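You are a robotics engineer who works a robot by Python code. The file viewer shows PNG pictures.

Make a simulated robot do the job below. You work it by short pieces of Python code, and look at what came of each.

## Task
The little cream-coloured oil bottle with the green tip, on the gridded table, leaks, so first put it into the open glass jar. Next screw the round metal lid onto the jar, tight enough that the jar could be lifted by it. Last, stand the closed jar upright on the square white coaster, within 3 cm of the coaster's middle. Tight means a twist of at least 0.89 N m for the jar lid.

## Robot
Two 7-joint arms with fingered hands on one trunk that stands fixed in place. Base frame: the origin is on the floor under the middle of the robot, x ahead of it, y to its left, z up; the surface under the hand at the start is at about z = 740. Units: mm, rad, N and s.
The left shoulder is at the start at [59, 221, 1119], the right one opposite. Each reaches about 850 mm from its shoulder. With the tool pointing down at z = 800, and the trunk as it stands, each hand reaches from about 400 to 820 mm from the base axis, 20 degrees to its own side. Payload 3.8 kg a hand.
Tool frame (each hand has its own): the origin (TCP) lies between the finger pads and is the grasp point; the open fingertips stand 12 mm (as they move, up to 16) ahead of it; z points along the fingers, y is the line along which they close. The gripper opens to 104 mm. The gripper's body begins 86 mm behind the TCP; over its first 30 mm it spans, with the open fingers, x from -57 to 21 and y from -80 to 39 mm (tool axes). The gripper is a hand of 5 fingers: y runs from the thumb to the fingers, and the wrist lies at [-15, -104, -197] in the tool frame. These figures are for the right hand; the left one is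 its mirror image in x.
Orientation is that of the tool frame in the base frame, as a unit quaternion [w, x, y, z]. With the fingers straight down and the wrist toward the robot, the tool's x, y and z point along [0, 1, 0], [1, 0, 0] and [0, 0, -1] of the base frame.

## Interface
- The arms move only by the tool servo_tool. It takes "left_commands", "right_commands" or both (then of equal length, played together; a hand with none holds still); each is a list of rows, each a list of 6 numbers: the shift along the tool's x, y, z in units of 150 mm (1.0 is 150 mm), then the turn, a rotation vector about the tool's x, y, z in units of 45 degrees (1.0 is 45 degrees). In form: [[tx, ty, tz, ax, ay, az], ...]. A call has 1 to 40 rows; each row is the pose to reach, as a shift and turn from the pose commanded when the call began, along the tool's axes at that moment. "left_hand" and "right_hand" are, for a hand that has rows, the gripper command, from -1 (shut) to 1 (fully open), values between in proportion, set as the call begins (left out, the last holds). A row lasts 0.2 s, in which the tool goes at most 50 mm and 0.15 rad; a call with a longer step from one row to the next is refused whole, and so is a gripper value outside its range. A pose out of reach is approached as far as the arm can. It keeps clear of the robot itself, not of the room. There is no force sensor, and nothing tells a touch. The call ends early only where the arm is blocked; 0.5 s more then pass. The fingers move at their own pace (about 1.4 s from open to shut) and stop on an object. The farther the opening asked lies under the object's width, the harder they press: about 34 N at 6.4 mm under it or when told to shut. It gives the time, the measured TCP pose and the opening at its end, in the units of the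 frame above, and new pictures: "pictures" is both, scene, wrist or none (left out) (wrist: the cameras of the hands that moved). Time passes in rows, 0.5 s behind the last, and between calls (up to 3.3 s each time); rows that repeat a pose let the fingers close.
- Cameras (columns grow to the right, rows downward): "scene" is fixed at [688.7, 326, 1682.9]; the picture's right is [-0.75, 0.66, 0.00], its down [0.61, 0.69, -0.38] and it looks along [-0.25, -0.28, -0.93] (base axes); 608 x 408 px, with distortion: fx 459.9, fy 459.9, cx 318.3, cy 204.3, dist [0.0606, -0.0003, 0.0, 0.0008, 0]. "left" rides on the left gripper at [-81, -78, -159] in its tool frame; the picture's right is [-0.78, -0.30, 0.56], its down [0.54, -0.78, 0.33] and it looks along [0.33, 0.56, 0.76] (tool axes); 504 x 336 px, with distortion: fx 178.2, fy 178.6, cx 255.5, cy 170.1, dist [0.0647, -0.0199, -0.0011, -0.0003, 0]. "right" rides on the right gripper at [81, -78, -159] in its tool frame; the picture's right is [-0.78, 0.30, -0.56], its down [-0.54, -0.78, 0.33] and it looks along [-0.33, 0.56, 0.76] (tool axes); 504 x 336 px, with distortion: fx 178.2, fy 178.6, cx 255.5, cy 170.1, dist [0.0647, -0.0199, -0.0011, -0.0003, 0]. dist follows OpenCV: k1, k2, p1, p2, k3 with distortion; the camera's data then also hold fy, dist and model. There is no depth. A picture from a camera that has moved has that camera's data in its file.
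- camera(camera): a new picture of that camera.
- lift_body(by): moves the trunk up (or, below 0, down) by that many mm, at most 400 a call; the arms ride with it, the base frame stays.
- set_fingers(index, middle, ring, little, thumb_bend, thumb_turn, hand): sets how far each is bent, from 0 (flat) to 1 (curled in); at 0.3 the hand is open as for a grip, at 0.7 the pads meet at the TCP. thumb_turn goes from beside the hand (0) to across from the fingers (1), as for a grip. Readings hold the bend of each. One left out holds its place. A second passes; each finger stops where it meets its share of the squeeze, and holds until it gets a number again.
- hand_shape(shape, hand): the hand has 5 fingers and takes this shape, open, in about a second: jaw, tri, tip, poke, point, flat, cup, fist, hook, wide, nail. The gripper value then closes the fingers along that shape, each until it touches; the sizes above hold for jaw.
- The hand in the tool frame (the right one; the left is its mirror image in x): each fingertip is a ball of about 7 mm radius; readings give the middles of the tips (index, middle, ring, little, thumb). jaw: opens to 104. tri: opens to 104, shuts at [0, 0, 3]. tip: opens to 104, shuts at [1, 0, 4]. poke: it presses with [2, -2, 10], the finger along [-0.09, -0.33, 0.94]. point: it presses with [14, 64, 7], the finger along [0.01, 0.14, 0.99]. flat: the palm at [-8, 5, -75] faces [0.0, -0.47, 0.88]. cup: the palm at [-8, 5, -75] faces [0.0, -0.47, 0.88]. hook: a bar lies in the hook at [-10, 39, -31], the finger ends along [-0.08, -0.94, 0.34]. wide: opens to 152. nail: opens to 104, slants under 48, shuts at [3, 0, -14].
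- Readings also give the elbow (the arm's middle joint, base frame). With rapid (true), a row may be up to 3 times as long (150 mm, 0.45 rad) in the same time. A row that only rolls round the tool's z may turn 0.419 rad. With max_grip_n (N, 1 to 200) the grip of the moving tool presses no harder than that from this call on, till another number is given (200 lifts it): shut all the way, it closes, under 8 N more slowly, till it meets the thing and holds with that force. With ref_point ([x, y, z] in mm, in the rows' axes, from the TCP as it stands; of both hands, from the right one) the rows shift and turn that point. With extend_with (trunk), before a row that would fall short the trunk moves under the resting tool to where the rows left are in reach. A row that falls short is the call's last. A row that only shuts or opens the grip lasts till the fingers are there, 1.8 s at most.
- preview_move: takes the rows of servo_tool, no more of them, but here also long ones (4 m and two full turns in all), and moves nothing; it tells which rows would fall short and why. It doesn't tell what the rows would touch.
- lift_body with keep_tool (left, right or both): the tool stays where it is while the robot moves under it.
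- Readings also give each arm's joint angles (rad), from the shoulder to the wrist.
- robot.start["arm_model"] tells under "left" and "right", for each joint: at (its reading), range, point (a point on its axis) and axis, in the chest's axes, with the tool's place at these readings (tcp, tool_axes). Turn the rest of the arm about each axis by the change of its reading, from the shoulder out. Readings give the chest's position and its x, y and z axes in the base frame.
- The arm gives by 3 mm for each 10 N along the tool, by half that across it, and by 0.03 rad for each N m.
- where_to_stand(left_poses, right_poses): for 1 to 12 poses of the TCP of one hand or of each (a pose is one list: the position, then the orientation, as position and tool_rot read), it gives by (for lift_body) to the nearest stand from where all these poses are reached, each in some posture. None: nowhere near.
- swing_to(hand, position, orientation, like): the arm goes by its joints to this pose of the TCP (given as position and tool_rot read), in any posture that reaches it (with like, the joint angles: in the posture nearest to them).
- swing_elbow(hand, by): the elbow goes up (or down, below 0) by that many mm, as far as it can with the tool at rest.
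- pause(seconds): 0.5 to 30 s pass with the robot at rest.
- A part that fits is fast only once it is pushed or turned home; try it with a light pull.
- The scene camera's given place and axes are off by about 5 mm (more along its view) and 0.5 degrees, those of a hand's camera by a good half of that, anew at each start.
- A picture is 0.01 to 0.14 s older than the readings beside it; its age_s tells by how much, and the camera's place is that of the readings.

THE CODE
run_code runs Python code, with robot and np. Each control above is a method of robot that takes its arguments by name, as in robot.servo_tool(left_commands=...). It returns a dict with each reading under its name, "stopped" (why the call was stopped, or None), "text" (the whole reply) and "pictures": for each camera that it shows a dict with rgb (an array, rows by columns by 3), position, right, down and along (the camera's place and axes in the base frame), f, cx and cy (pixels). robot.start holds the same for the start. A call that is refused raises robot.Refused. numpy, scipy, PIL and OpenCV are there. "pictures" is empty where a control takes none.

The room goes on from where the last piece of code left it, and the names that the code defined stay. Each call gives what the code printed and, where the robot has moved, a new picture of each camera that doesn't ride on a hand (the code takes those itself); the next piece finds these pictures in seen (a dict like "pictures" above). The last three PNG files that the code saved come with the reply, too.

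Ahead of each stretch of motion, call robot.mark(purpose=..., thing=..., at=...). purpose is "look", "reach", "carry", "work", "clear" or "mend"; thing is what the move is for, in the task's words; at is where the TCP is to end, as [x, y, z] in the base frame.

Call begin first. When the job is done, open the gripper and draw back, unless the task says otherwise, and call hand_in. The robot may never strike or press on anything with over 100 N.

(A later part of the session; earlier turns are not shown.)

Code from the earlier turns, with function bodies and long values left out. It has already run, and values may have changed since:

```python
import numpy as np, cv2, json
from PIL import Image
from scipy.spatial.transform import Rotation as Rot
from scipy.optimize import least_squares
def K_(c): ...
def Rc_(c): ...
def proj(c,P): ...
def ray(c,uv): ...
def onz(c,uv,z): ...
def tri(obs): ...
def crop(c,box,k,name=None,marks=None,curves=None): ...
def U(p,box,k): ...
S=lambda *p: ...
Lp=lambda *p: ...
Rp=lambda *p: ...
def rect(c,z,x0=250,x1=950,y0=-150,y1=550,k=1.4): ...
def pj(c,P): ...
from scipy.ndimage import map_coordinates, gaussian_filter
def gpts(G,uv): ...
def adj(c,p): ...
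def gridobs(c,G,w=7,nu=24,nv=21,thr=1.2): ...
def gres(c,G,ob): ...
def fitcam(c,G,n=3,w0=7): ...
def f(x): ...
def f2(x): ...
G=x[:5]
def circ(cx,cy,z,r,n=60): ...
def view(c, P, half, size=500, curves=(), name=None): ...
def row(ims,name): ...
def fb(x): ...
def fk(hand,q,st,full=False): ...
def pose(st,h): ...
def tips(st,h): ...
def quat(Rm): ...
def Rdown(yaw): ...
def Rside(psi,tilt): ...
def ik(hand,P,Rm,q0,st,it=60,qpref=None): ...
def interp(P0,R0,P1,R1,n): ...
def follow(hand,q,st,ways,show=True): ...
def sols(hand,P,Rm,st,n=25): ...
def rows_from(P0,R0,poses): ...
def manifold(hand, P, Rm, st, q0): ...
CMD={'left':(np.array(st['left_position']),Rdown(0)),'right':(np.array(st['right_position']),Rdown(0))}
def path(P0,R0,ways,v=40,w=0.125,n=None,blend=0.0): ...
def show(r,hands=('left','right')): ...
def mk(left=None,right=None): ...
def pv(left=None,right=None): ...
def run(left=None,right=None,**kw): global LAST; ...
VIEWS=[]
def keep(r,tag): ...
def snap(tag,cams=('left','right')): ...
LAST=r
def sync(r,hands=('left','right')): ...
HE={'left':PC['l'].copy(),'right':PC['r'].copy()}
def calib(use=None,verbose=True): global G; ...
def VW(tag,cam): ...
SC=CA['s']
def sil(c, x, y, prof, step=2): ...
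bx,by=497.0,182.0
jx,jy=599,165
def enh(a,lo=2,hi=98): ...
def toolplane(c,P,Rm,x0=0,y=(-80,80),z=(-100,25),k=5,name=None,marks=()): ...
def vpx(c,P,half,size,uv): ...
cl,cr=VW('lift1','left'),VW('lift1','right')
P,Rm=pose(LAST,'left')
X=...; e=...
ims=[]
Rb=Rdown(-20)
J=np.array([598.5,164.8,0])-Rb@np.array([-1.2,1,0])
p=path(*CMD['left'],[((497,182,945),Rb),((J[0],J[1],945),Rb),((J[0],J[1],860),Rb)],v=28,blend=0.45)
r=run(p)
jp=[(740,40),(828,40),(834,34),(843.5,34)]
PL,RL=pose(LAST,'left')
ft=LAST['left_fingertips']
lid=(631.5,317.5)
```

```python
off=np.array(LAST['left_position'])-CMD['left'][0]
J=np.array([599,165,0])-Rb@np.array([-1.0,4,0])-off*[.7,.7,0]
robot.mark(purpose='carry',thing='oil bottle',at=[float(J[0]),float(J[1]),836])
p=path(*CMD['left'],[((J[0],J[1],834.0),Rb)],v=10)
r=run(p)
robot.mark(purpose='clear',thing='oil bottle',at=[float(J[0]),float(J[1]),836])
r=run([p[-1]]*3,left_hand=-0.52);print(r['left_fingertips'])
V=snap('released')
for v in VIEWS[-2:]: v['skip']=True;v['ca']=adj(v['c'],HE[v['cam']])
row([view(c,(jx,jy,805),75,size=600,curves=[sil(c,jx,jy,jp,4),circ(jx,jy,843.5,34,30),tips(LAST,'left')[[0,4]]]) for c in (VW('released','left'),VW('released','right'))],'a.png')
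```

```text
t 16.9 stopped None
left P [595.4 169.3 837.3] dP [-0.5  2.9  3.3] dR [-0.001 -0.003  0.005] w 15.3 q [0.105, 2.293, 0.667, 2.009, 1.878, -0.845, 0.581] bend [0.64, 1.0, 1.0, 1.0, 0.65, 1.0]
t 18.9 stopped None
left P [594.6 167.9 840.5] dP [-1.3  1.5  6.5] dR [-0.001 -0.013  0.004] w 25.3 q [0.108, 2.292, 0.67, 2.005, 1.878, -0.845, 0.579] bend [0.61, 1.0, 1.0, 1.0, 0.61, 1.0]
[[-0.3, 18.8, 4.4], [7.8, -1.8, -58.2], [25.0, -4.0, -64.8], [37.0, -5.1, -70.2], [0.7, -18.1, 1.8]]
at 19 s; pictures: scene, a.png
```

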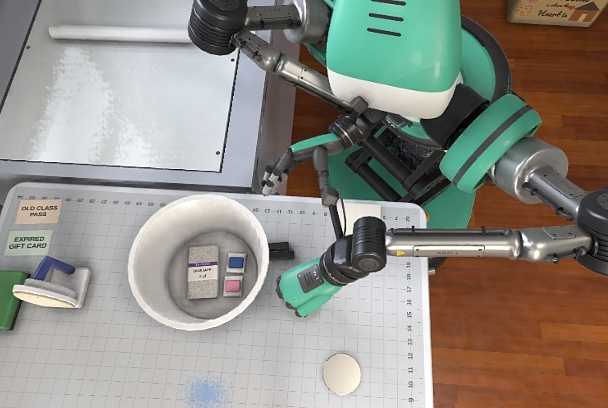

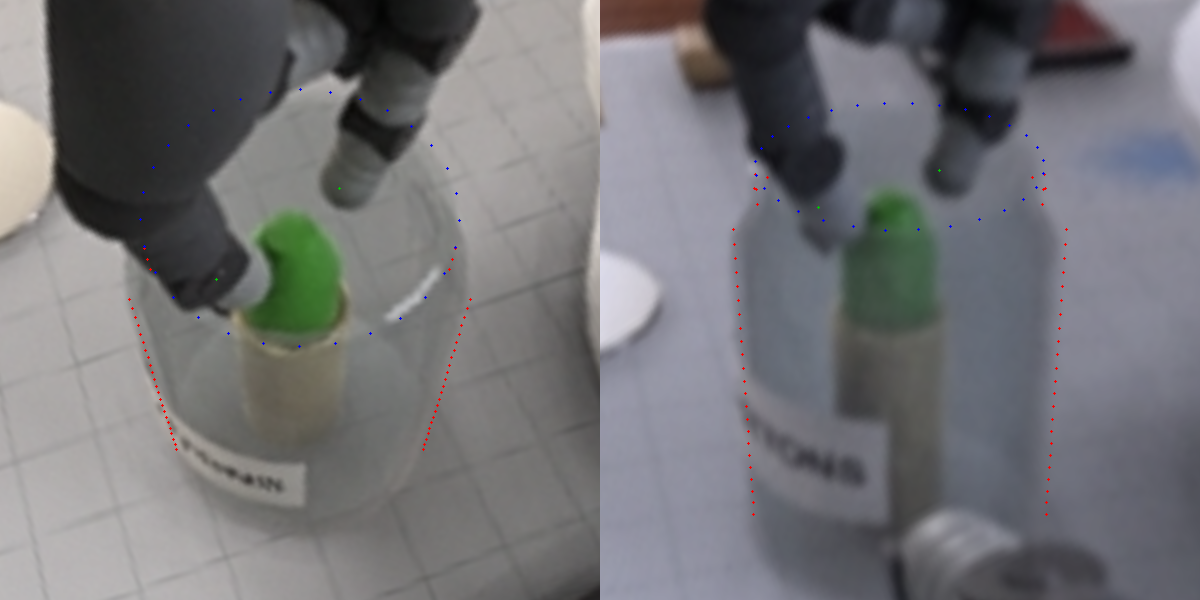

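```python
robot.mark(purpose='clear',thing='oil bottle',at=[596,168,885])
p=path(*CMD['left'],[((CMD['left'][0][0],CMD['left'][0][1],885),Rb)],v=25)
r=run(p)
V=snap('out');calib(verbose=False)
row([view(c,(jx,jy,805),75,size=600,curves=[sil(c,jx,jy,jp,4),circ(jx,jy,843.5,34,30)]) for c in (VW('out','left'),VW('out','right'))],'a.png')
print(G,HE)
for P,psi in [((530,125,815),30),((604,168,800),30),((604,168,800),20),((540,190,800),40),((520,175,800),45),((520,175,800),60),((402,123,803),50),((402,123,803),70),((402,123,803),90),((402,123,803),110)]:
    o=manifold('right',P,Rside(psi,8),LAST,LAST['right_joint angles'])
    o=[k for k in o if k[1][4]<0 and k[1][5]>0]
    if o:print(P,psi,round(o[0][0],2),o[0][1].round(2),o[0][2].round())
q=follow('left',LAST['left_joint angles'],LAST,[((632,318,755),Rdown(20))]+[((530,190,850),Rdown(y)) for y in (30,45,60,75,30,-30,-90,-120,-150,-170)])
```

```text
t 20.4 stopped None
left P [593.5 168.2 885.9] dP [-2.4  1.8  0.9] dR [ 0.001 -0.004  0.005] w 26.8 q [0.14, 2.309, 0.742, 1.922, 1.988, -0.955, 0.504] bend [0.6, 0.93, 0.95, 0.96, 0.6, 1.0]
[313.156 182.877   0.784  25.488 737.6  ] {'left': array([ 2.402,  0.708,  1.535, -0.004, -0.001,  0.003]), 'right': array([ 1.552,  1.417,  2.423,  0.002,  0.001, -0.   ])}
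(530, 125, 815) 30 0.14 [ 2.76 -0.26 -2.02  2.03 -2.23  1.83  0.78] [ 370. -120. 1048.]
(604, 168, 800) 30 0.18 [ 2.42 -0.22 -1.99  1.71 -2.58  1.81  0.48] [ 414. -130.  966.]
(604, 168, 800) 20 0.06 [ 2.38 -0.34 -1.98  1.54 -2.47  1.93  0.48] [404. -98. 954.]
(540, 190, 800) 40 0.17 [ 2.46 -0.23 -1.96  1.9  -2.61  1.82  0.52] [ 410. -128.  978.]
(520, 175, 800) 45 0.22 [ 2.54 -0.18 -1.99  2.05 -2.61  1.78  0.6 ] [ 406. -143. 1000.]
(520, 175, 800) 60 0.14 [ 2.79 -0.14 -2.16  2.18 -2.72  1.44  0.8 ] [ 374. -157. 1060.]
(402, 123, 803) 50 0.08 [ 2.88 -0.31 -1.89  2.43 -2.28  1.88  0.98] [ 342. -106. 1072.]
(402, 123, 803) 70 -0.09 [ 2.65  0.06 -2.07  2.6  -2.94  1.7   0.66] [ 402. -213. 1031.]
(402, 123, 803) 90 -0.1 [-0.   -0.25 -0.72  2.61 -2.87  1.06 -2.35] [  29. -129.  633.]
(402, 123, 803) 110 0.05 [ 0.44 -0.02 -0.49  2.46 -2.3   1.2  -2.23] [ 151. -200.  593.]
left [632 318 755] q [-0.13  2.04  0.69  1.96  1.31 -1.12  1.19] err 0 0.00 worst 0 elbow [254. 474. 991.] wrist [529. 296. 952.]
left [530 190 850] q [ 0.06  2.28  0.93  2.2   1.63 -1.49  1.66] err 0 0.00 worst 0 elbow [ 254.  427. 1066.] wrist [ 432.  151. 1047.]
left [530 190 850] q [ 0.02  2.39  0.96  2.13  1.68 -1.62  1.9 ] err 0 0.00 worst 0 elbow [ 271.  404. 1079.] wrist [ 445.  127. 1047.]
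left [530 190 850] q [-0.03  2.48  0.96  2.05  1.77 -1.73  2.12] err 0 0.00 worst 0 elbow [ 287.  381. 1088.] wrist [ 465.  107. 1047.]
left [530 190 850] q [-0.1   2.54  1.    1.95  1.85 -1.85  2.33] err 2 0.01 worst 2 elbow [ 306.  367. 1085.] wrist [ 489.   96. 1048.]
left [530 190 850] q [ 0.04  2.27  0.95  2.2   1.62 -1.5   1.66] err 0 0.00 worst 0 elbow [ 256.  429. 1062.] wrist [ 432.  151. 1047.]
left [530 190 850] q [-0.    1.92  0.96  2.17  1.82 -1.12  0.4 ] err 0 0.00 worst 0 elbow [222. 487. 985.] wrist [ 447.  255. 1047.]
left [530 190 850] q [-0.41  2.03  1.25  1.79  2.41 -1.36 -0.91] err 0 0.00 worst 0 elbow [276. 470. 973.] wrist [ 545.  294. 1047.]
left [530 190 850] q [-0.54  2.2   1.34  1.58  2.52 -1.66 -1.37] err 0 0.00 worst 0 elbow [320. 440. 977.] wrist [ 595.  273. 1047.]
left [530 190 850] q [-0.55  2.38  1.3   1.43  2.55 -1.92 -1.81] err 0 0.00 worst 0 elbow [353. 402. 992.] wrist [ 628.  229. 1047.]
left [530 190 850] q [-0.44  2.52  1.11  1.38  2.58 -1.98 -2.19] err 10 0.04 worst 10 elbow [ 359.  371. 1022.] wrist [ 635.  193. 1048.]
at 20 s; pictures: scene, a.png
```

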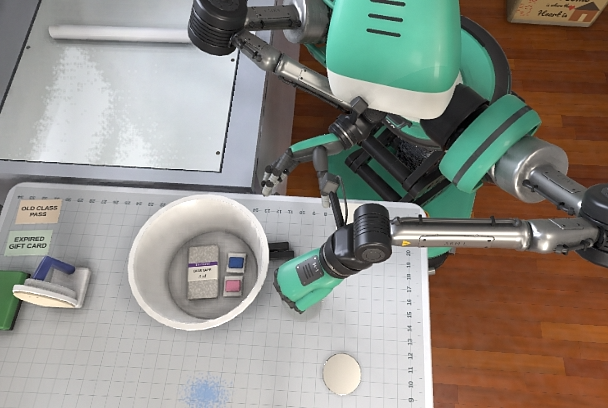

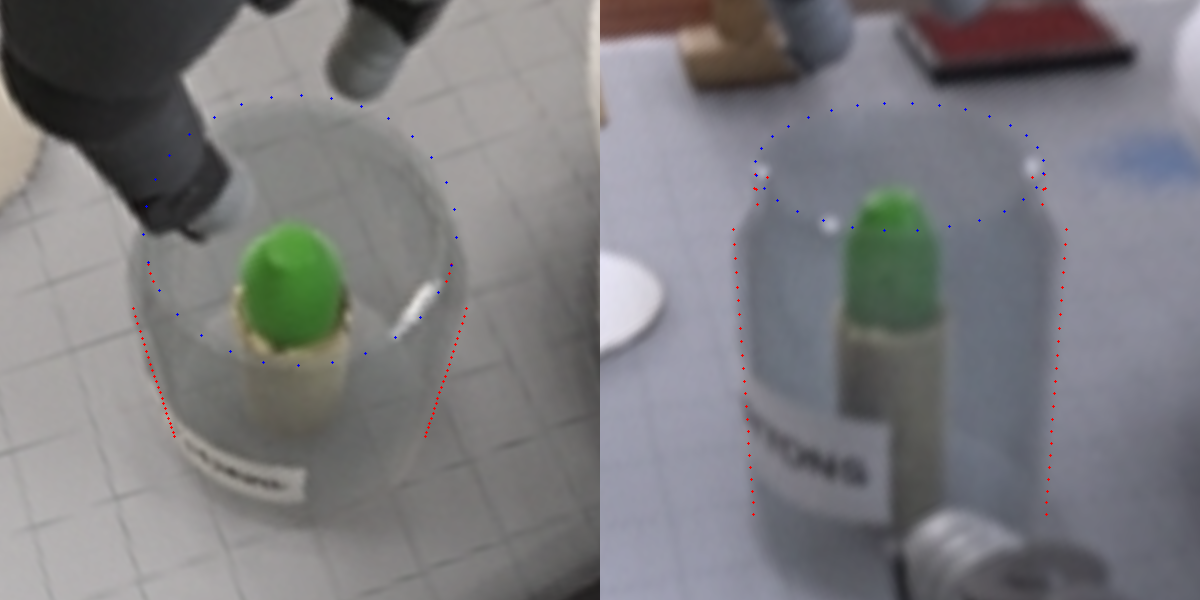

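```python
def calib(verbose=True):
    global G
    vs=[];seenp=set()
    for v in VIEWS:
        if v['cam'] not in HE: continue
        v['key']=(v['cam'],tuple(np.round(v['c']['position'],1)))
        if v.get('skip') or v['key'] in seenp: continue
        if 'ob' not in v:
            try:
                p,ob,m,k=fitcam(adj(v['c'],HE[v['cam']]),G,w0=6);v['ob']=ob
            except Exception as e:
                v['ob']=np.zeros((0,5));print('nofit',v['tag'],v['cam'])
        if len(v['ob'])>12: vs.append(v);seenp.add(v['key'])
    n=len(vs)
    def one(v,Gx,he,p): return np.r_[gres(adj(v['c'],he+p),Gx,v['ob'])/0.3,p[:3]/0.8,p[3:]/0.003]
    def ff(x):
        Gx=x[:5];he={'left':x[5:11],'right':x[11:17]};r=[[(Gx[3]-25.4)/0.05,(Gx[4]-ZT[0])/ZT[1]]]
        for h in he:r+=[he[h][:3]/np.array([2,2,3]),he[h][3:]/0.004]
        for i,v in enumerate(vs): r.append(one(v,Gx,he[v['cam']],x[17+6*i:23+6*i]))
        return np.concatenate(r)
    from scipy.sparse import lil_matrix
    x0=np.r_[G,HE['left'],HE['right'],np.concatenate([v.get('p',np.zeros(6)) for v in vs])]
    x=least_squares(ff,x0,x_scale='jac',loss='soft_l1',f_scale=2,max_nfev=8).x
    G=x[:5];HE['left']=x[5:11];HE['right']=x[11:17]
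    PK={}
    for i,v in enumerate(vs):v['p']=x[17+6*i:23+6*i];PK[v['key']]=v['p']
    for v in VIEWS:
        if v['cam'] in HE: v['ca']=adj(v['c'],HE[v['cam']]+PK.get(v['key'],np.zeros(6)))
    print('G',G,HE)
    if verbose:
        for v in vs:print(v['tag'],v['cam'],v['p'],len(v['ob']),round(np.std(gres(v['ca'],G,v['ob'])),2))
ZT=(740,2)
calib()
p_,ob,m,k=fitcam(SC,G);SC=adj(SC,p_)
bp=[(740,93),(852,118)]
row([view(c,(700,4,800),170,size=700,curves=[sil(c,700,4,bp,6),circ(700,4,858,126,60),circ(700,4,740,93,60)]) for c in (VW('pre','left'),VW('out','right'))],'a.png')
Rg=Rside(30,8);hd=np.array([np.cos(np.pi/6),.5,0]);JC=np.array([599,164.5,0.])
pr=path(*CMD['right'],[(JC-68*hd+[0,0,828],Rg)],n=11)
pl=path(*CMD['left'],[((610,235,890),Rdown(-2)),((631.5,317.5,795),Rdown(20))],v=25,blend=1.0,n=11)
print(np.array([q[0] for q in pl]).round())
pv(pl,pr)
pv(None,pr+path(*pr[-1],[(JC-10*hd+[0,0,810],Rg),(JC+5*hd+[0,0,799],Rg)]))
```

```text
G [312.809 183.176   0.784  25.439 739.087] {'left': array([ 1.888,  0.956,  0.706, -0.004, -0.001,  0.003]), 'right': array([ 0.799,  1.574,  1.33 ,  0.002,  0.001, -0.   ])}
start left [-0.044  0.352  0.791 -0.     0.     0.002] 343 0.18
start right [ 0.328  0.247 -1.241  0.002 -0.001  0.001] 245 0.22
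high left [ 0.149  0.532  0.514 -0.001 -0.    -0.001] 243 0.2
high right [-0.66   0.697 -0.132  0.001  0.002 -0.001] 72 0.32
pre left [-0.548  0.302  0.639 -0.    -0.     0.   ] 214 0.19
pre right [ 0.543 -0.031 -1.821  0.001 -0.002 -0.002] 82 0.27
atbottle left [ 0.083 -1.075 -0.726  0.     0.001  0.   ] 162 0.19
atbottle right [ 0.068 -0.281  0.785 -0.001  0.     0.001] 62 0.22
injar left [ 0.212  0.556 -0.473 -0.    -0.001  0.   ] 217 0.17
injar right [-0.069 -0.328  1.189 -0.001  0.001  0.   ] 97 0.24
out left [ 0.407 -0.684 -0.683 -0.001 -0.    -0.   ] 230 0.16
out right [-0.099 -0.02   0.845 -0.     0.001  0.   ] 84 0.22
[[597. 170. 885.]
 [599. 182. 886.]
 [603. 202. 887.]
 [608. 224. 884.]
 [613. 244. 875.]
 [617. 261. 859.]
 [621. 278. 841.]
 [625. 294. 822.]
 [629. 307. 807.]
 [631. 315. 798.]
 [632. 318. 795.]]
every row is in reach
left fingertips at the last pose, as now bent (base frame): [[648.0, 326.0, 792.0], [622.0, 326.0, 844.0], [613.0, 340.0, 851.0], [608.0, 351.0, 858.0], [610.0, 312.0, 793.0]]
right fingertips at the last pose, as now bent (base frame): [[573.0, 83.0, 832.0], [573.0, 81.0, 815.0], [567.0, 78.0, 799.0], [548.0, 70.0, 787.0], [514.0, 183.0, 827.0]]
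every row is in reach
right fingertips at the last pose, as now bent (base frame): [[637.0, 119.0, 803.0], [636.0, 118.0, 786.0], [631.0, 115.0, 770.0], [611.0, 106.0, 758.0], [577.0, 220.0, 798.0]]
at 20 s; pictures: scene, a.png
```

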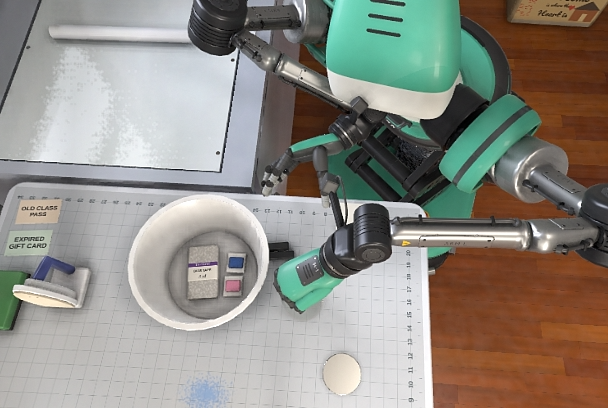

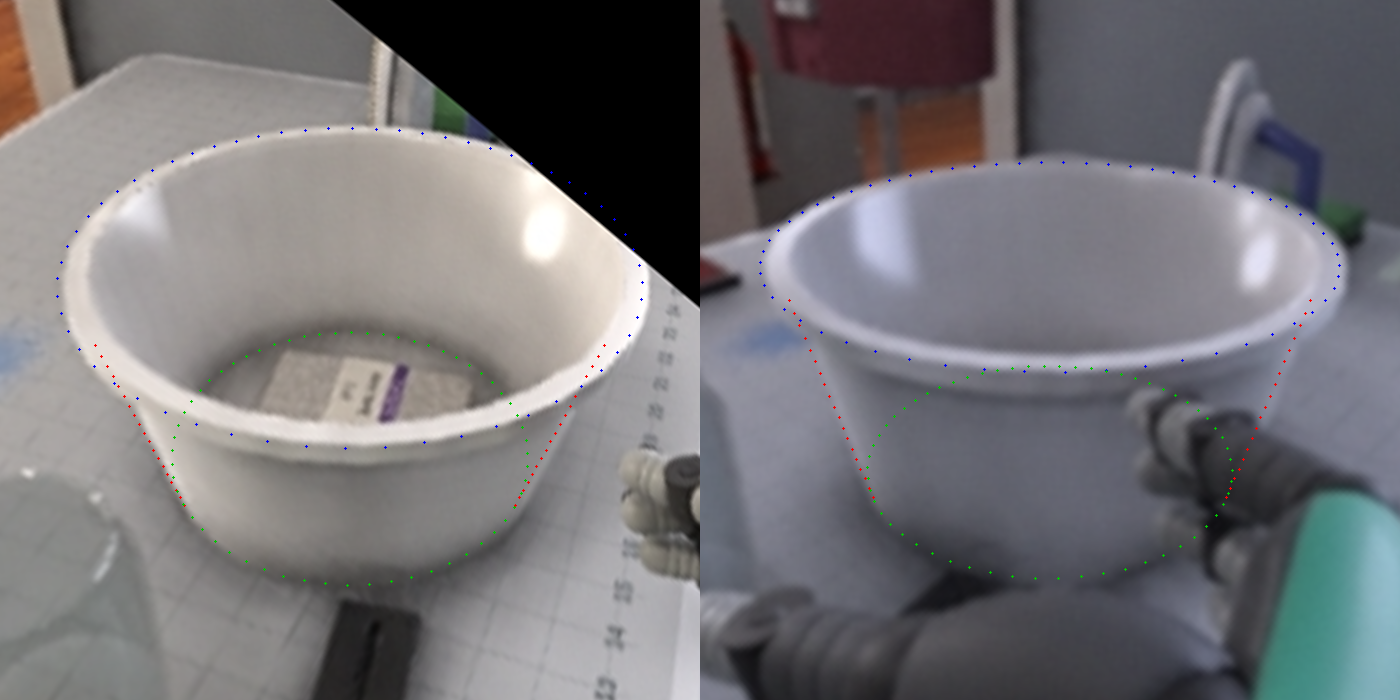

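```python
robot.mark(purpose='reach',thing='jar lid and glass jar',at=[631.5,317.5,795])
r=robot.hand_shape(shape='tri',hand='left')
r=run(pl,pr,left_hand=0.73,right_hand=0.9);print(r['left_fingertips'],r['right_fingertips'])
V=snap('hover');calib(verbose=False)
for n in V: Image.fromarray(V[n]['rgb']).resize((1008,672),Image.BICUBIC).save(n+'.png')
row([view(VW('hover',n),(*lid,742),60,size=750,curves=[circ(*lid,739.3,36.5,24),circ(*lid,743.5,36.5,24)]) for n in('left','right')],'b.png')
```

```text
t 24.1 stopped None
left P [626.2 316.5 796.1] dP [-5.3 -1.   1.1] dR [ 0.002 -0.004 -0.001] w 88.8 q [0.223, 2.274, 0.347, 1.951, 1.588, -0.956, 1.143] bend [0.36, 0.36, 0.95, 0.96, 0.36, 0.98]
right P [541.4 132.  825.5] dP [ 1.3  1.5 -2.5] dR [0.002 0.002 0.001] w 95.9 q [2.482, -0.124, -1.876, 2.0, -2.52, 2.005, 0.504] bend [0.32, 0.32, 0.32, 0.33, 0.34, 0.97]
[[-8.6, 51.8, 4.3], [9.0, 51.6, 4.0], [24.9, -7.0, -55.2], [36.0, -8.2, -62.1], [0.0, -52.6, 2.8]] [[6.5, 55.9, 4.6], [-10.6, 56.8, 4.0], [-27.3, 57.0, -0.5], [-42.8, 54.1, -17.3], [-0.2, -57.1, 1.8]]
G [311.756 183.329   0.785  25.445 739.39 ] {'left': array([ 2.055,  1.406, -0.271, -0.004, -0.001,  0.003]), 'right': array([ 0.619,  1.691,  0.091,  0.001,  0.001, -0.001])}
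at 24 s; pictures: scene, left.png, right.png, b.png
```

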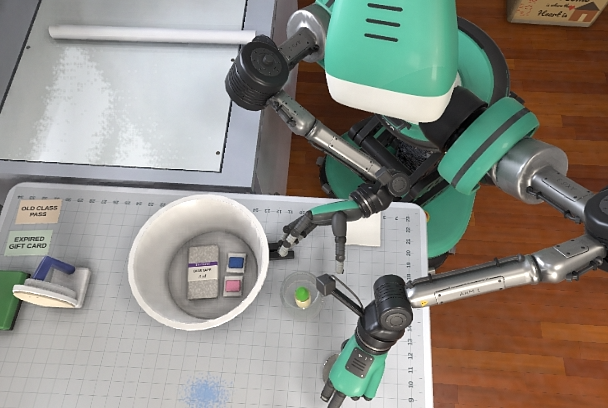

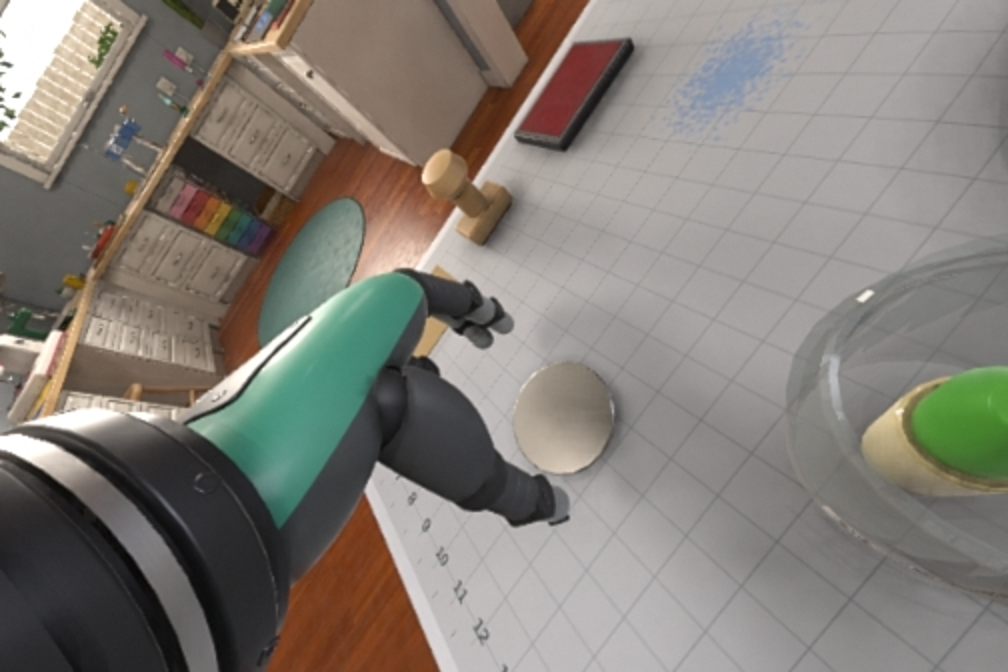

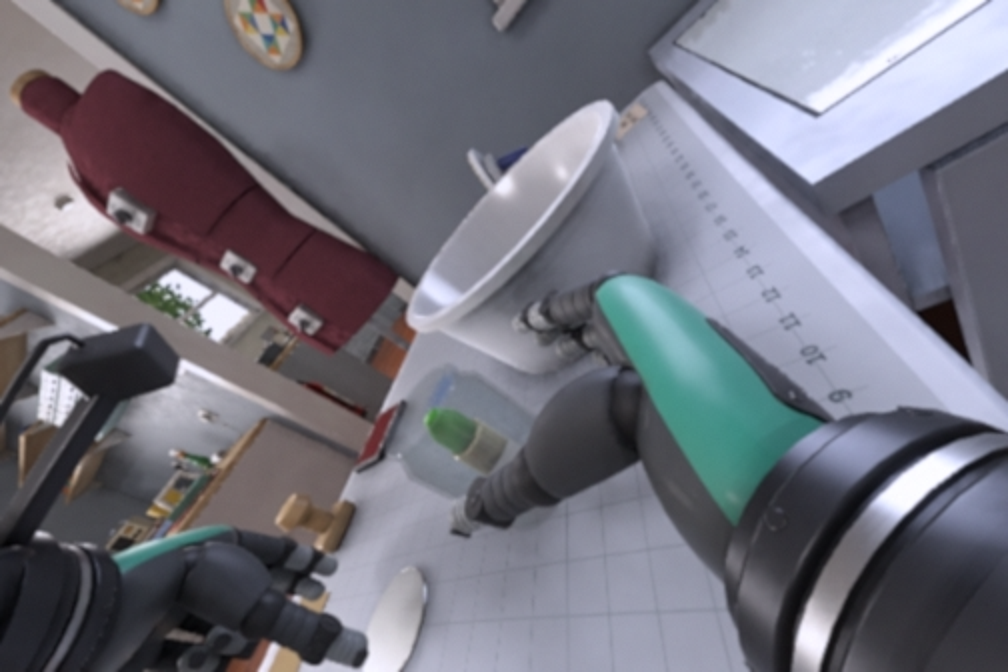

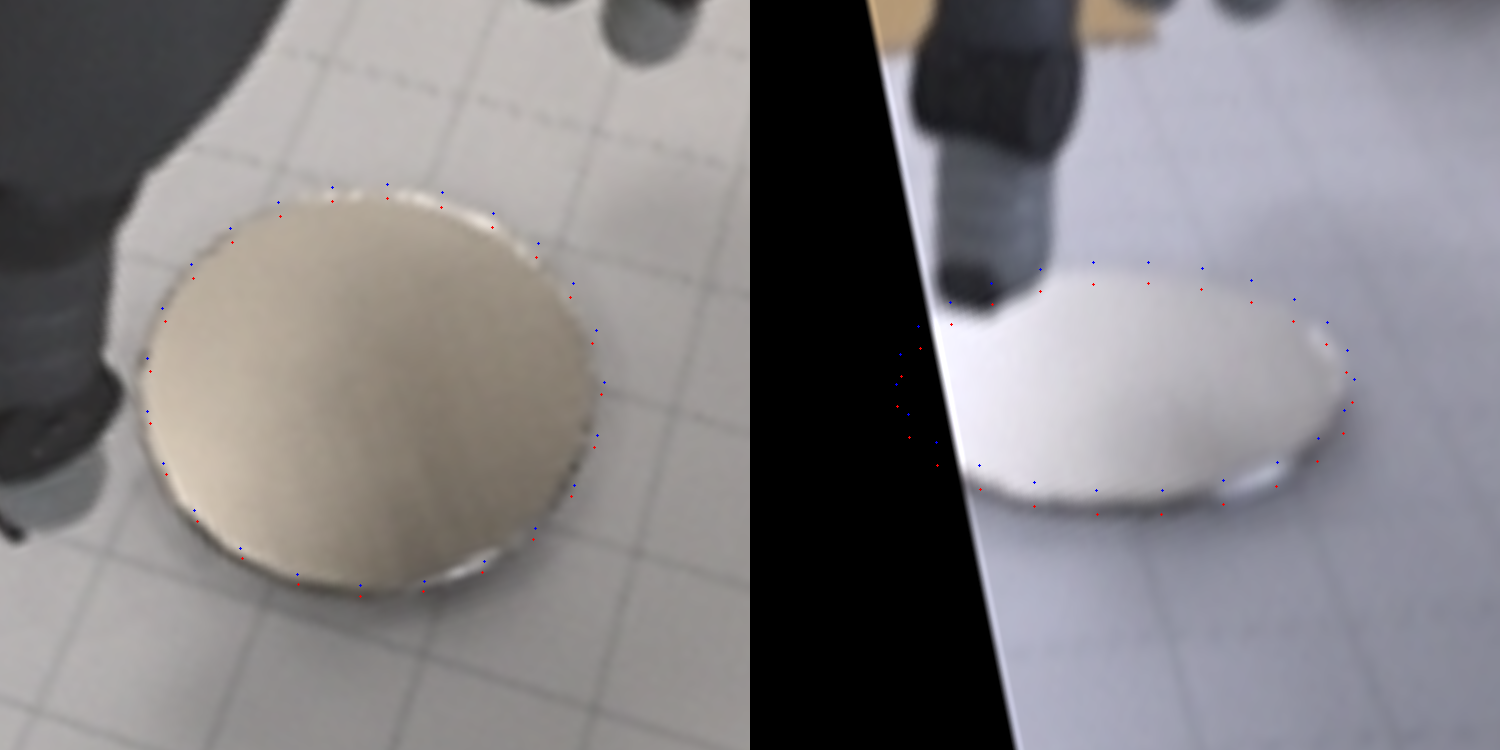

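```python
def truepose(tag,h):
    v=[v for v in VIEWS if v['tag']==tag and v['cam']==h][-1]
    P,Rm=pose(v['st'],h);c0=adj(v['c'],HE[h]);c1=v['ca']
    D=Rc_(c1).T@Rc_(c0)
    return c1['position']+D@(P-c0['position']),D@Rm
def edgefit(c,x,y,z,r0,angs,sign=None,w=4):
    g=gaussian_filter(c['rgb'].astype(float),(0.4,0.4,0));out=[]
    rs=np.arange(r0-w,r0+w,.1)
    for a in angs:
        pr=0
        for da in(-.04,0,.04):
            uv=pj(c,np.c_[x+rs*np.cos(a+da),y+rs*np.sin(a+da),np.full(len(rs),z)])
            pr=pr+np.array([map_coordinates(g[...,k],[uv[:,1],uv[:,0]],order=3) for k in range(3)])
        out.append(pr.T/3)
    return np.array(out)
c=VW('hover','left')
pol=edgefit(c,631,318.3,742.3,36,np.radians(np.arange(0,360,3)),w=8)
Image.fromarray(np.clip(pol.transpose(1,0,2),0,255).astype(np.uint8)).resize((1440,480),Image.BICUBIC).save('a.png')
for h in('left','right'):
    P,Rm=truepose('hover',h);print(h,P,Rot.from_matrix(Rm@CMD[h][1].T).as_rotvec())
row([view(c,(jx,164.5,805),75,size=600,curves=[sil(c,jx,164.5,jp,4),circ(jx,164.5,843.5,34,30)]) for c in (VW('hover','left'),VW('hover','right'))],'b.png')
row([view(c,(631,318.3,742),48,size=500,curves=[circ(631,318.3,742.3,36.3,24)]) for c in (VW('hover','left'),VW('hover','right'),SC)],'c.png')
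```

```text
left [626.827 316.016 796.691] [ 0.003 -0.003 -0.003]
right [540.998 132.138 826.142] [0.002 0.001 0.002]
at 24 s; pictures: a.png, b.png, c.png
```

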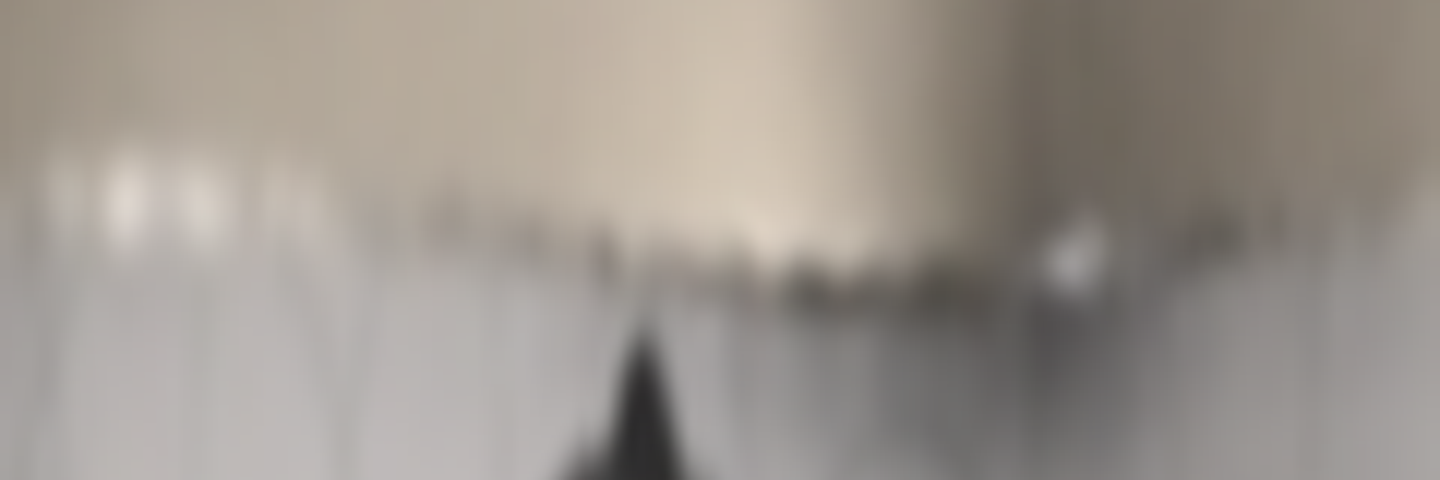

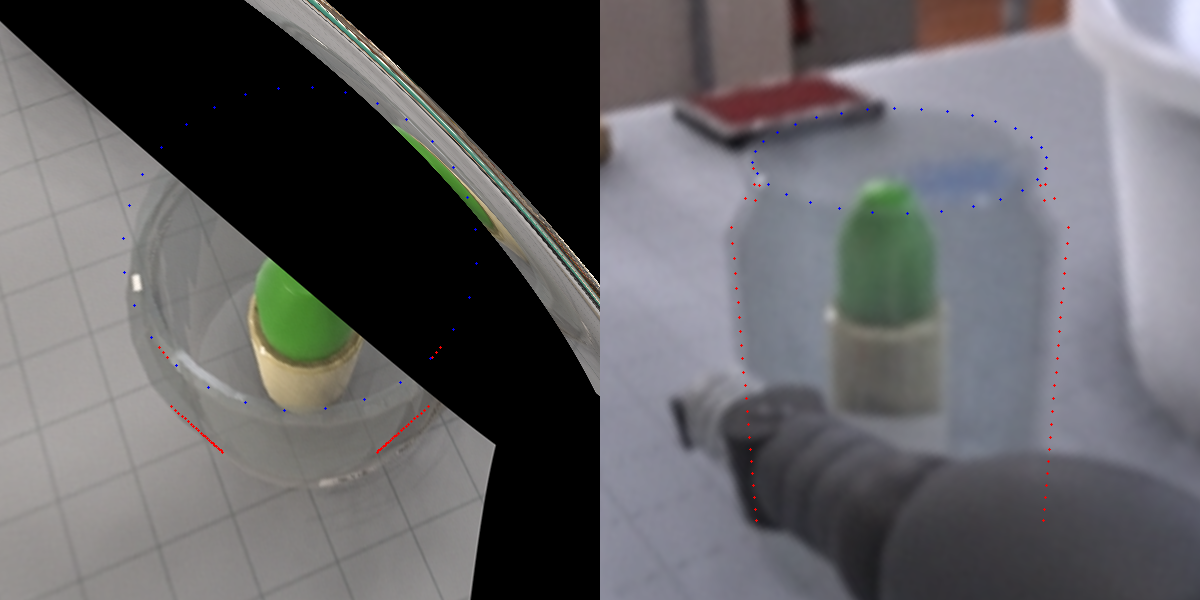

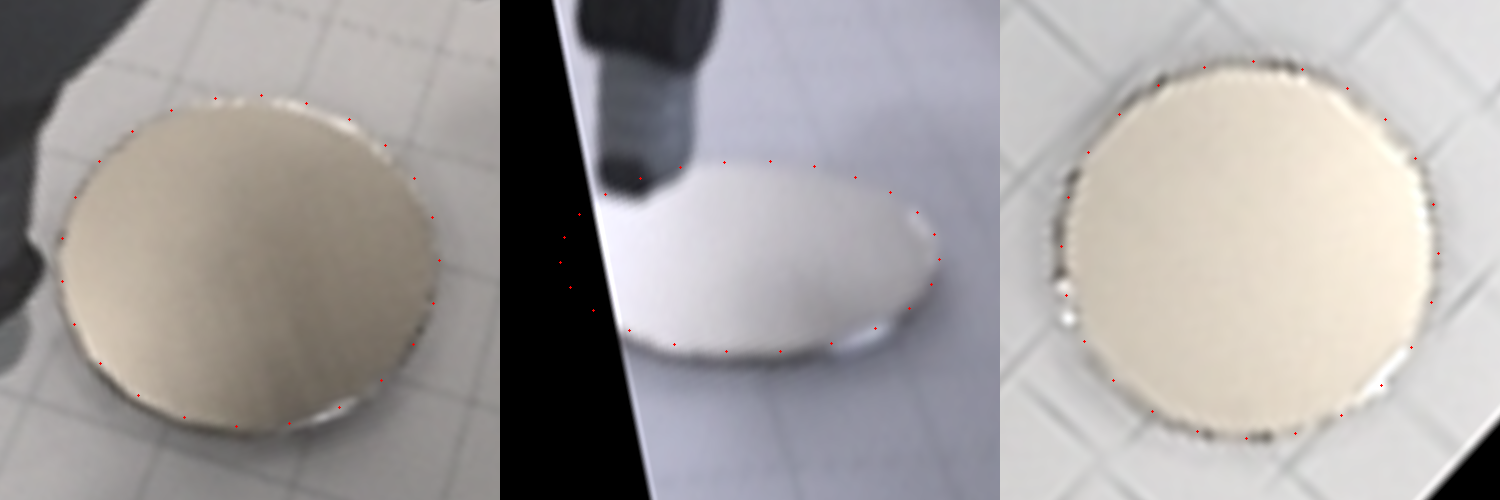

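```python
CMD['left']=truepose('hover','left');CMD['right']=truepose('hover','right')
lid=np.array([630.3,317.7])
Rl=Rdown(20)@Rot.from_rotvec([-0.012,0,0]).as_matrix()
robot.mark(purpose='reach',thing='jar lid',at=[630.3,317.7,749])
P0=CMD['left'][0]
p=[(np.r_[P0[:2]+(lid-P0[:2])*f_,z],Rl) for f_,z in((.3,790),(.7,777),(1,764),(1,756),(1,752),(1,749.5),(1,748.5))]
r=run(p);print(r['left_fingertips'],tips(r,'left'))
V=snap('onlid');calib(verbose=False)
P,Rm=truepose('onlid','left');print(P,Rot.from_matrix(Rm@Rl.T).as_rotvec())
def lidview(tag,ctr,z,name='a.png',half=70,cams=('left','right')):
    s_=[v for v in VIEWS if v['tag']==tag][-1]['st']
    P,Rm=truepose(tag,'left');tp=np.array(s_['left_fingertips'])@Rm.T+P
    row([view(VW(tag,n),(*ctr,z),half,size=750,curves=[circ(*ctr,z,36.3,24),tp[[0,1,4]]]) for n in cams],name)
lidview('onlid',lid,742)
```

```text
t 25.9 stopped None
left P [632.4 320.1 749.8] dP [2.1 2.4 1.3] dR [-0.002 -0.003  0.008] w 87.9 q [0.12, 2.283, 0.305, 1.976, 1.45, -0.855, 1.276] bend [0.36, 0.36, 0.95, 0.96, 0.36, 0.98]
[[-8.6, 51.8, 4.3], [8.9, 51.4, 4.4], [24.9, -7.0, -55.2], [36.0, -8.2, -62.1], [0.0, -52.6, 2.8]] [[683.994 330.157 746.243]
 [677.504 346.414 746.094]
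 [616.371 340.845 804.834]
 [611.271 350.808 811.689]
 [583.161 301.724 746.268]]
G [311.488 183.438   0.785  25.453 739.431] {'left': array([ 2.004,  1.546, -0.568, -0.004, -0.001,  0.002]), 'right': array([ 0.567,  1.756, -0.297,  0.001,  0.001, -0.001])}
[632.283 319.536 750.033] [-0.003 -0.002  0.008]
at 26 s; pictures: scene, a.png
```

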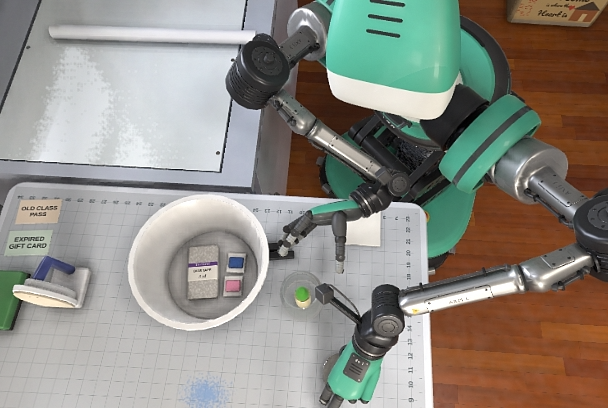

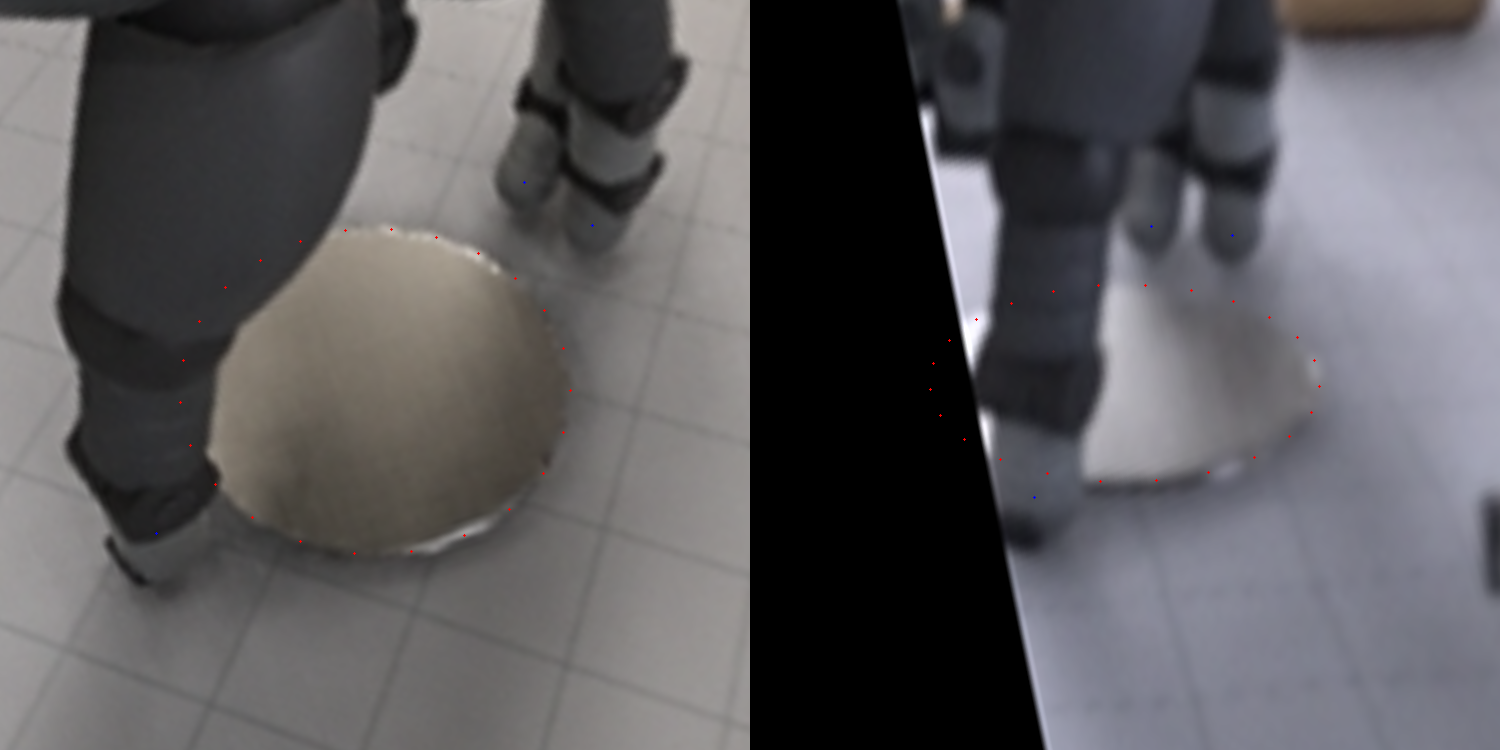

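```python
T=(CMD['left'][0]+[-1.5,-1.3,-1.5],Rl)
r=run([T]*7,left_hand=-1,max_grip_n=10);print(r['left_fingertips'],tips(r,'left')[[0,1,4]])
V=snap('lidgrip');calib(verbose=False)
P,Rm=truepose('lidgrip','left');print(P,Rot.from_matrix(Rm@Rl.T).as_rotvec())
lidview('lidgrip',lid,742)
```

```text
t 27.8 stopped None
left P [632.1 318.9 751.1] dP [3.3 2.5 4.1] dR [-0.011 -0.001  0.006] w 65.4 q [0.126, 2.279, 0.305, 1.977, 1.457, -0.86, 1.271] bend [0.48, 0.48, 0.95, 0.96, 0.42, 0.99]
[[-9.2, 34.6, 4.1], [8.4, 36.5, 4.5], [24.9, -7.0, -55.2], [36.0, -8.2, -62.1], [0.1, -43.6, 3.7]] [[667.788 322.29  747.429]
 [663.451 339.448 746.865]
 [591.239 303.797 746.979]]
G [311.313 183.612   0.785  25.461 739.387] {'left': array([ 1.932,  1.732, -0.743, -0.004, -0.001,  0.002]), 'right': array([ 0.459,  1.861, -0.526,  0.001,  0.001, -0.001])}
[631.465 318.659 751.628] [-0.01  -0.001  0.008]
at 28 s; pictures: scene, a.png
```

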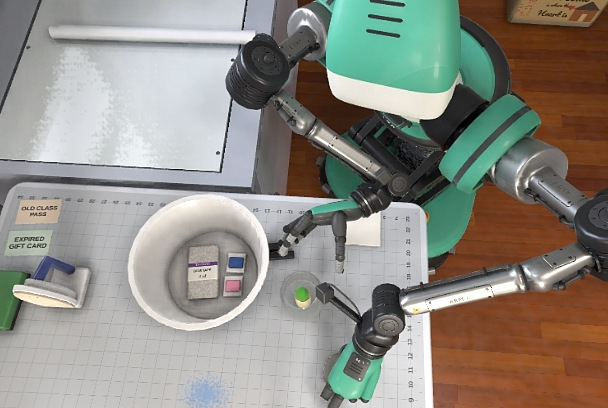

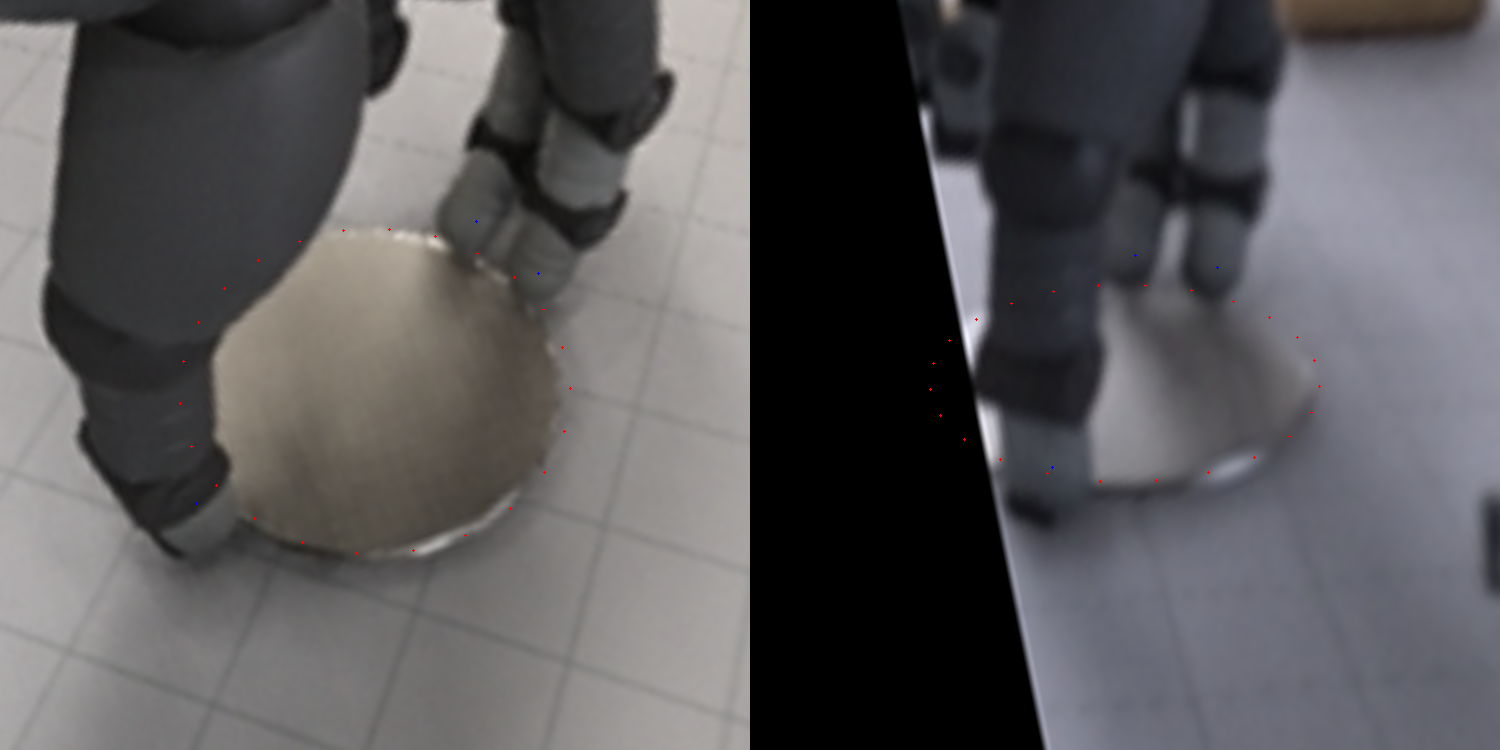

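```python
robot.mark(purpose='carry',thing='jar lid',at=[630,317,765])
P0=CMD['left'][0]
r=run([(P0+[0,0,d],Rl) for d in(4,9,15)]);print(r['left_fingertips'],tips(r,'left')[[0,1,4]])
V=snap('lidlift')
for v in VIEWS[-2:]: v['skip']=True;v['ca']=adj(v['c'],HE[v['cam']])
lidview('lidlift',lid,742)
```

```text
t 29.0 stopped None
left P [631.4 319.9 761.3] dP [ 2.6  3.5 -0.7] dR [-0.008  0.002  0.009] w 50.4 q [0.141, 2.279, 0.318, 1.967, 1.491, -0.881, 1.239] bend [0.56, 0.5, 0.99, 1.0, 0.48, 1.0]
[[-9.5, 25.5, 3.1], [9.3, 33.0, 3.7], [25.7, -5.9, -61.9], [36.2, -7.0, -67.9], [0.0, -36.6, 2.4]] [[658.64  319.931 758.455]
 [659.079 340.164 757.777]
 [597.147 307.059 758.631]]
at 29 s; pictures: scene, a.png
```

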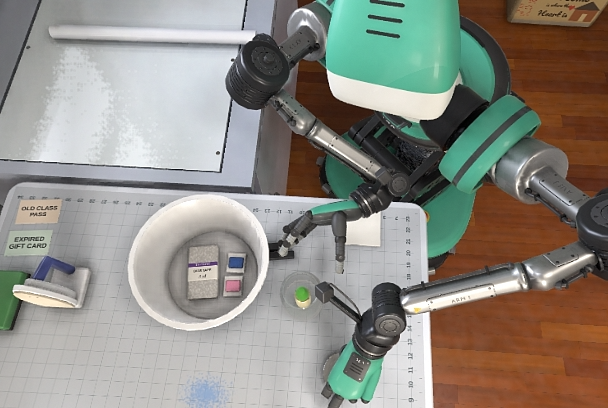

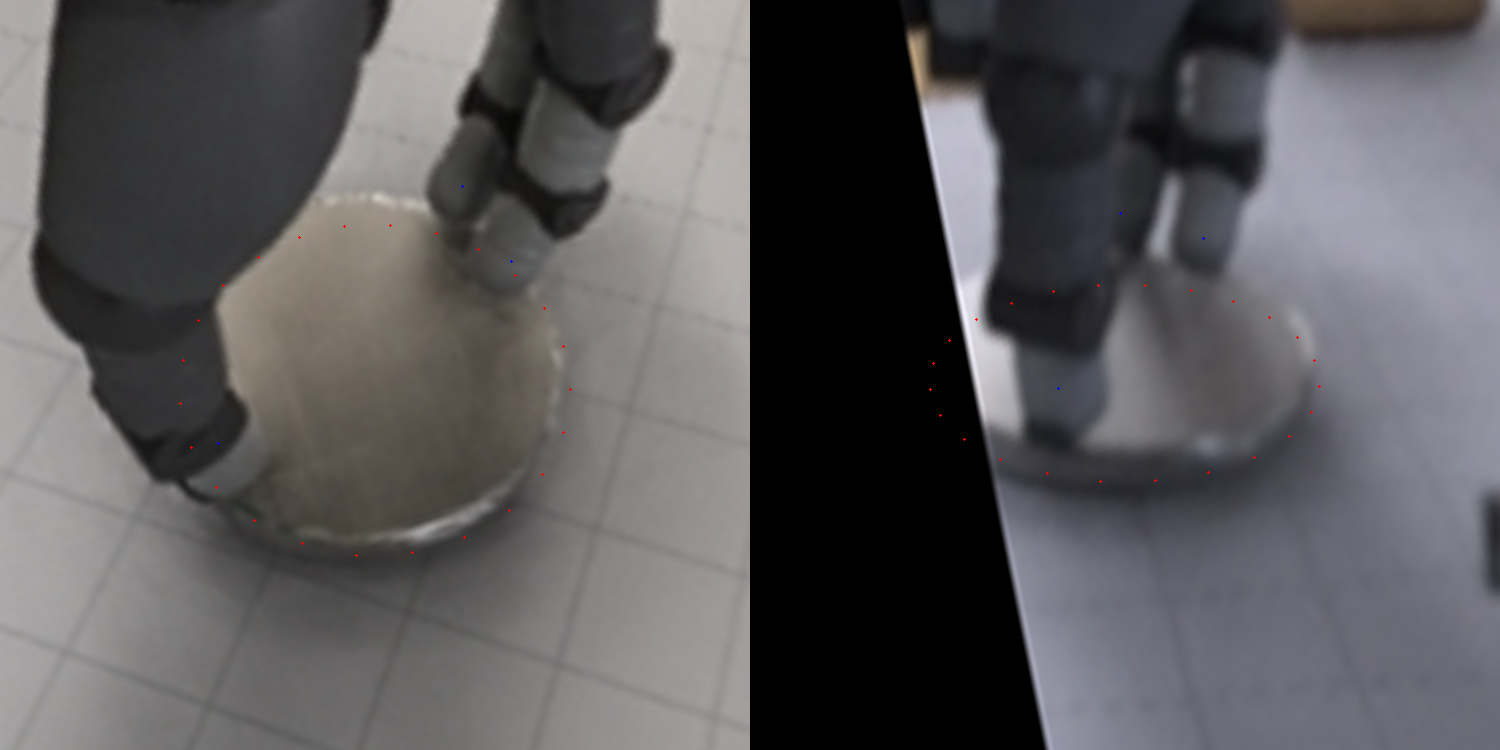

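```python
rr=robot.camera(camera='left');print({k:v for k,v in rr.items() if k not in('pictures','text')});print(rr['text'])
V=snap('lidlift2')
for v in VIEWS[-2:]: v['skip']=True;v['ca']=adj(v['c'],HE[v['cam']])
row([view(VW('lidlift2',n),(628.5,317.5,745),55,size=750,curves=[circ(628.5,317.5,739.4,36.3,24),circ(628.5,317.5,750,36.3,24)]) for n in('left','right')],'a.png')
Image.fromarray(V['right']['rgb']).resize((1008,672),Image.BICUBIC).save('right.png')
```

```text
{'stopped': None, 'taken': ''}
taken
at 29 s; pictures: a.png, right.png
```

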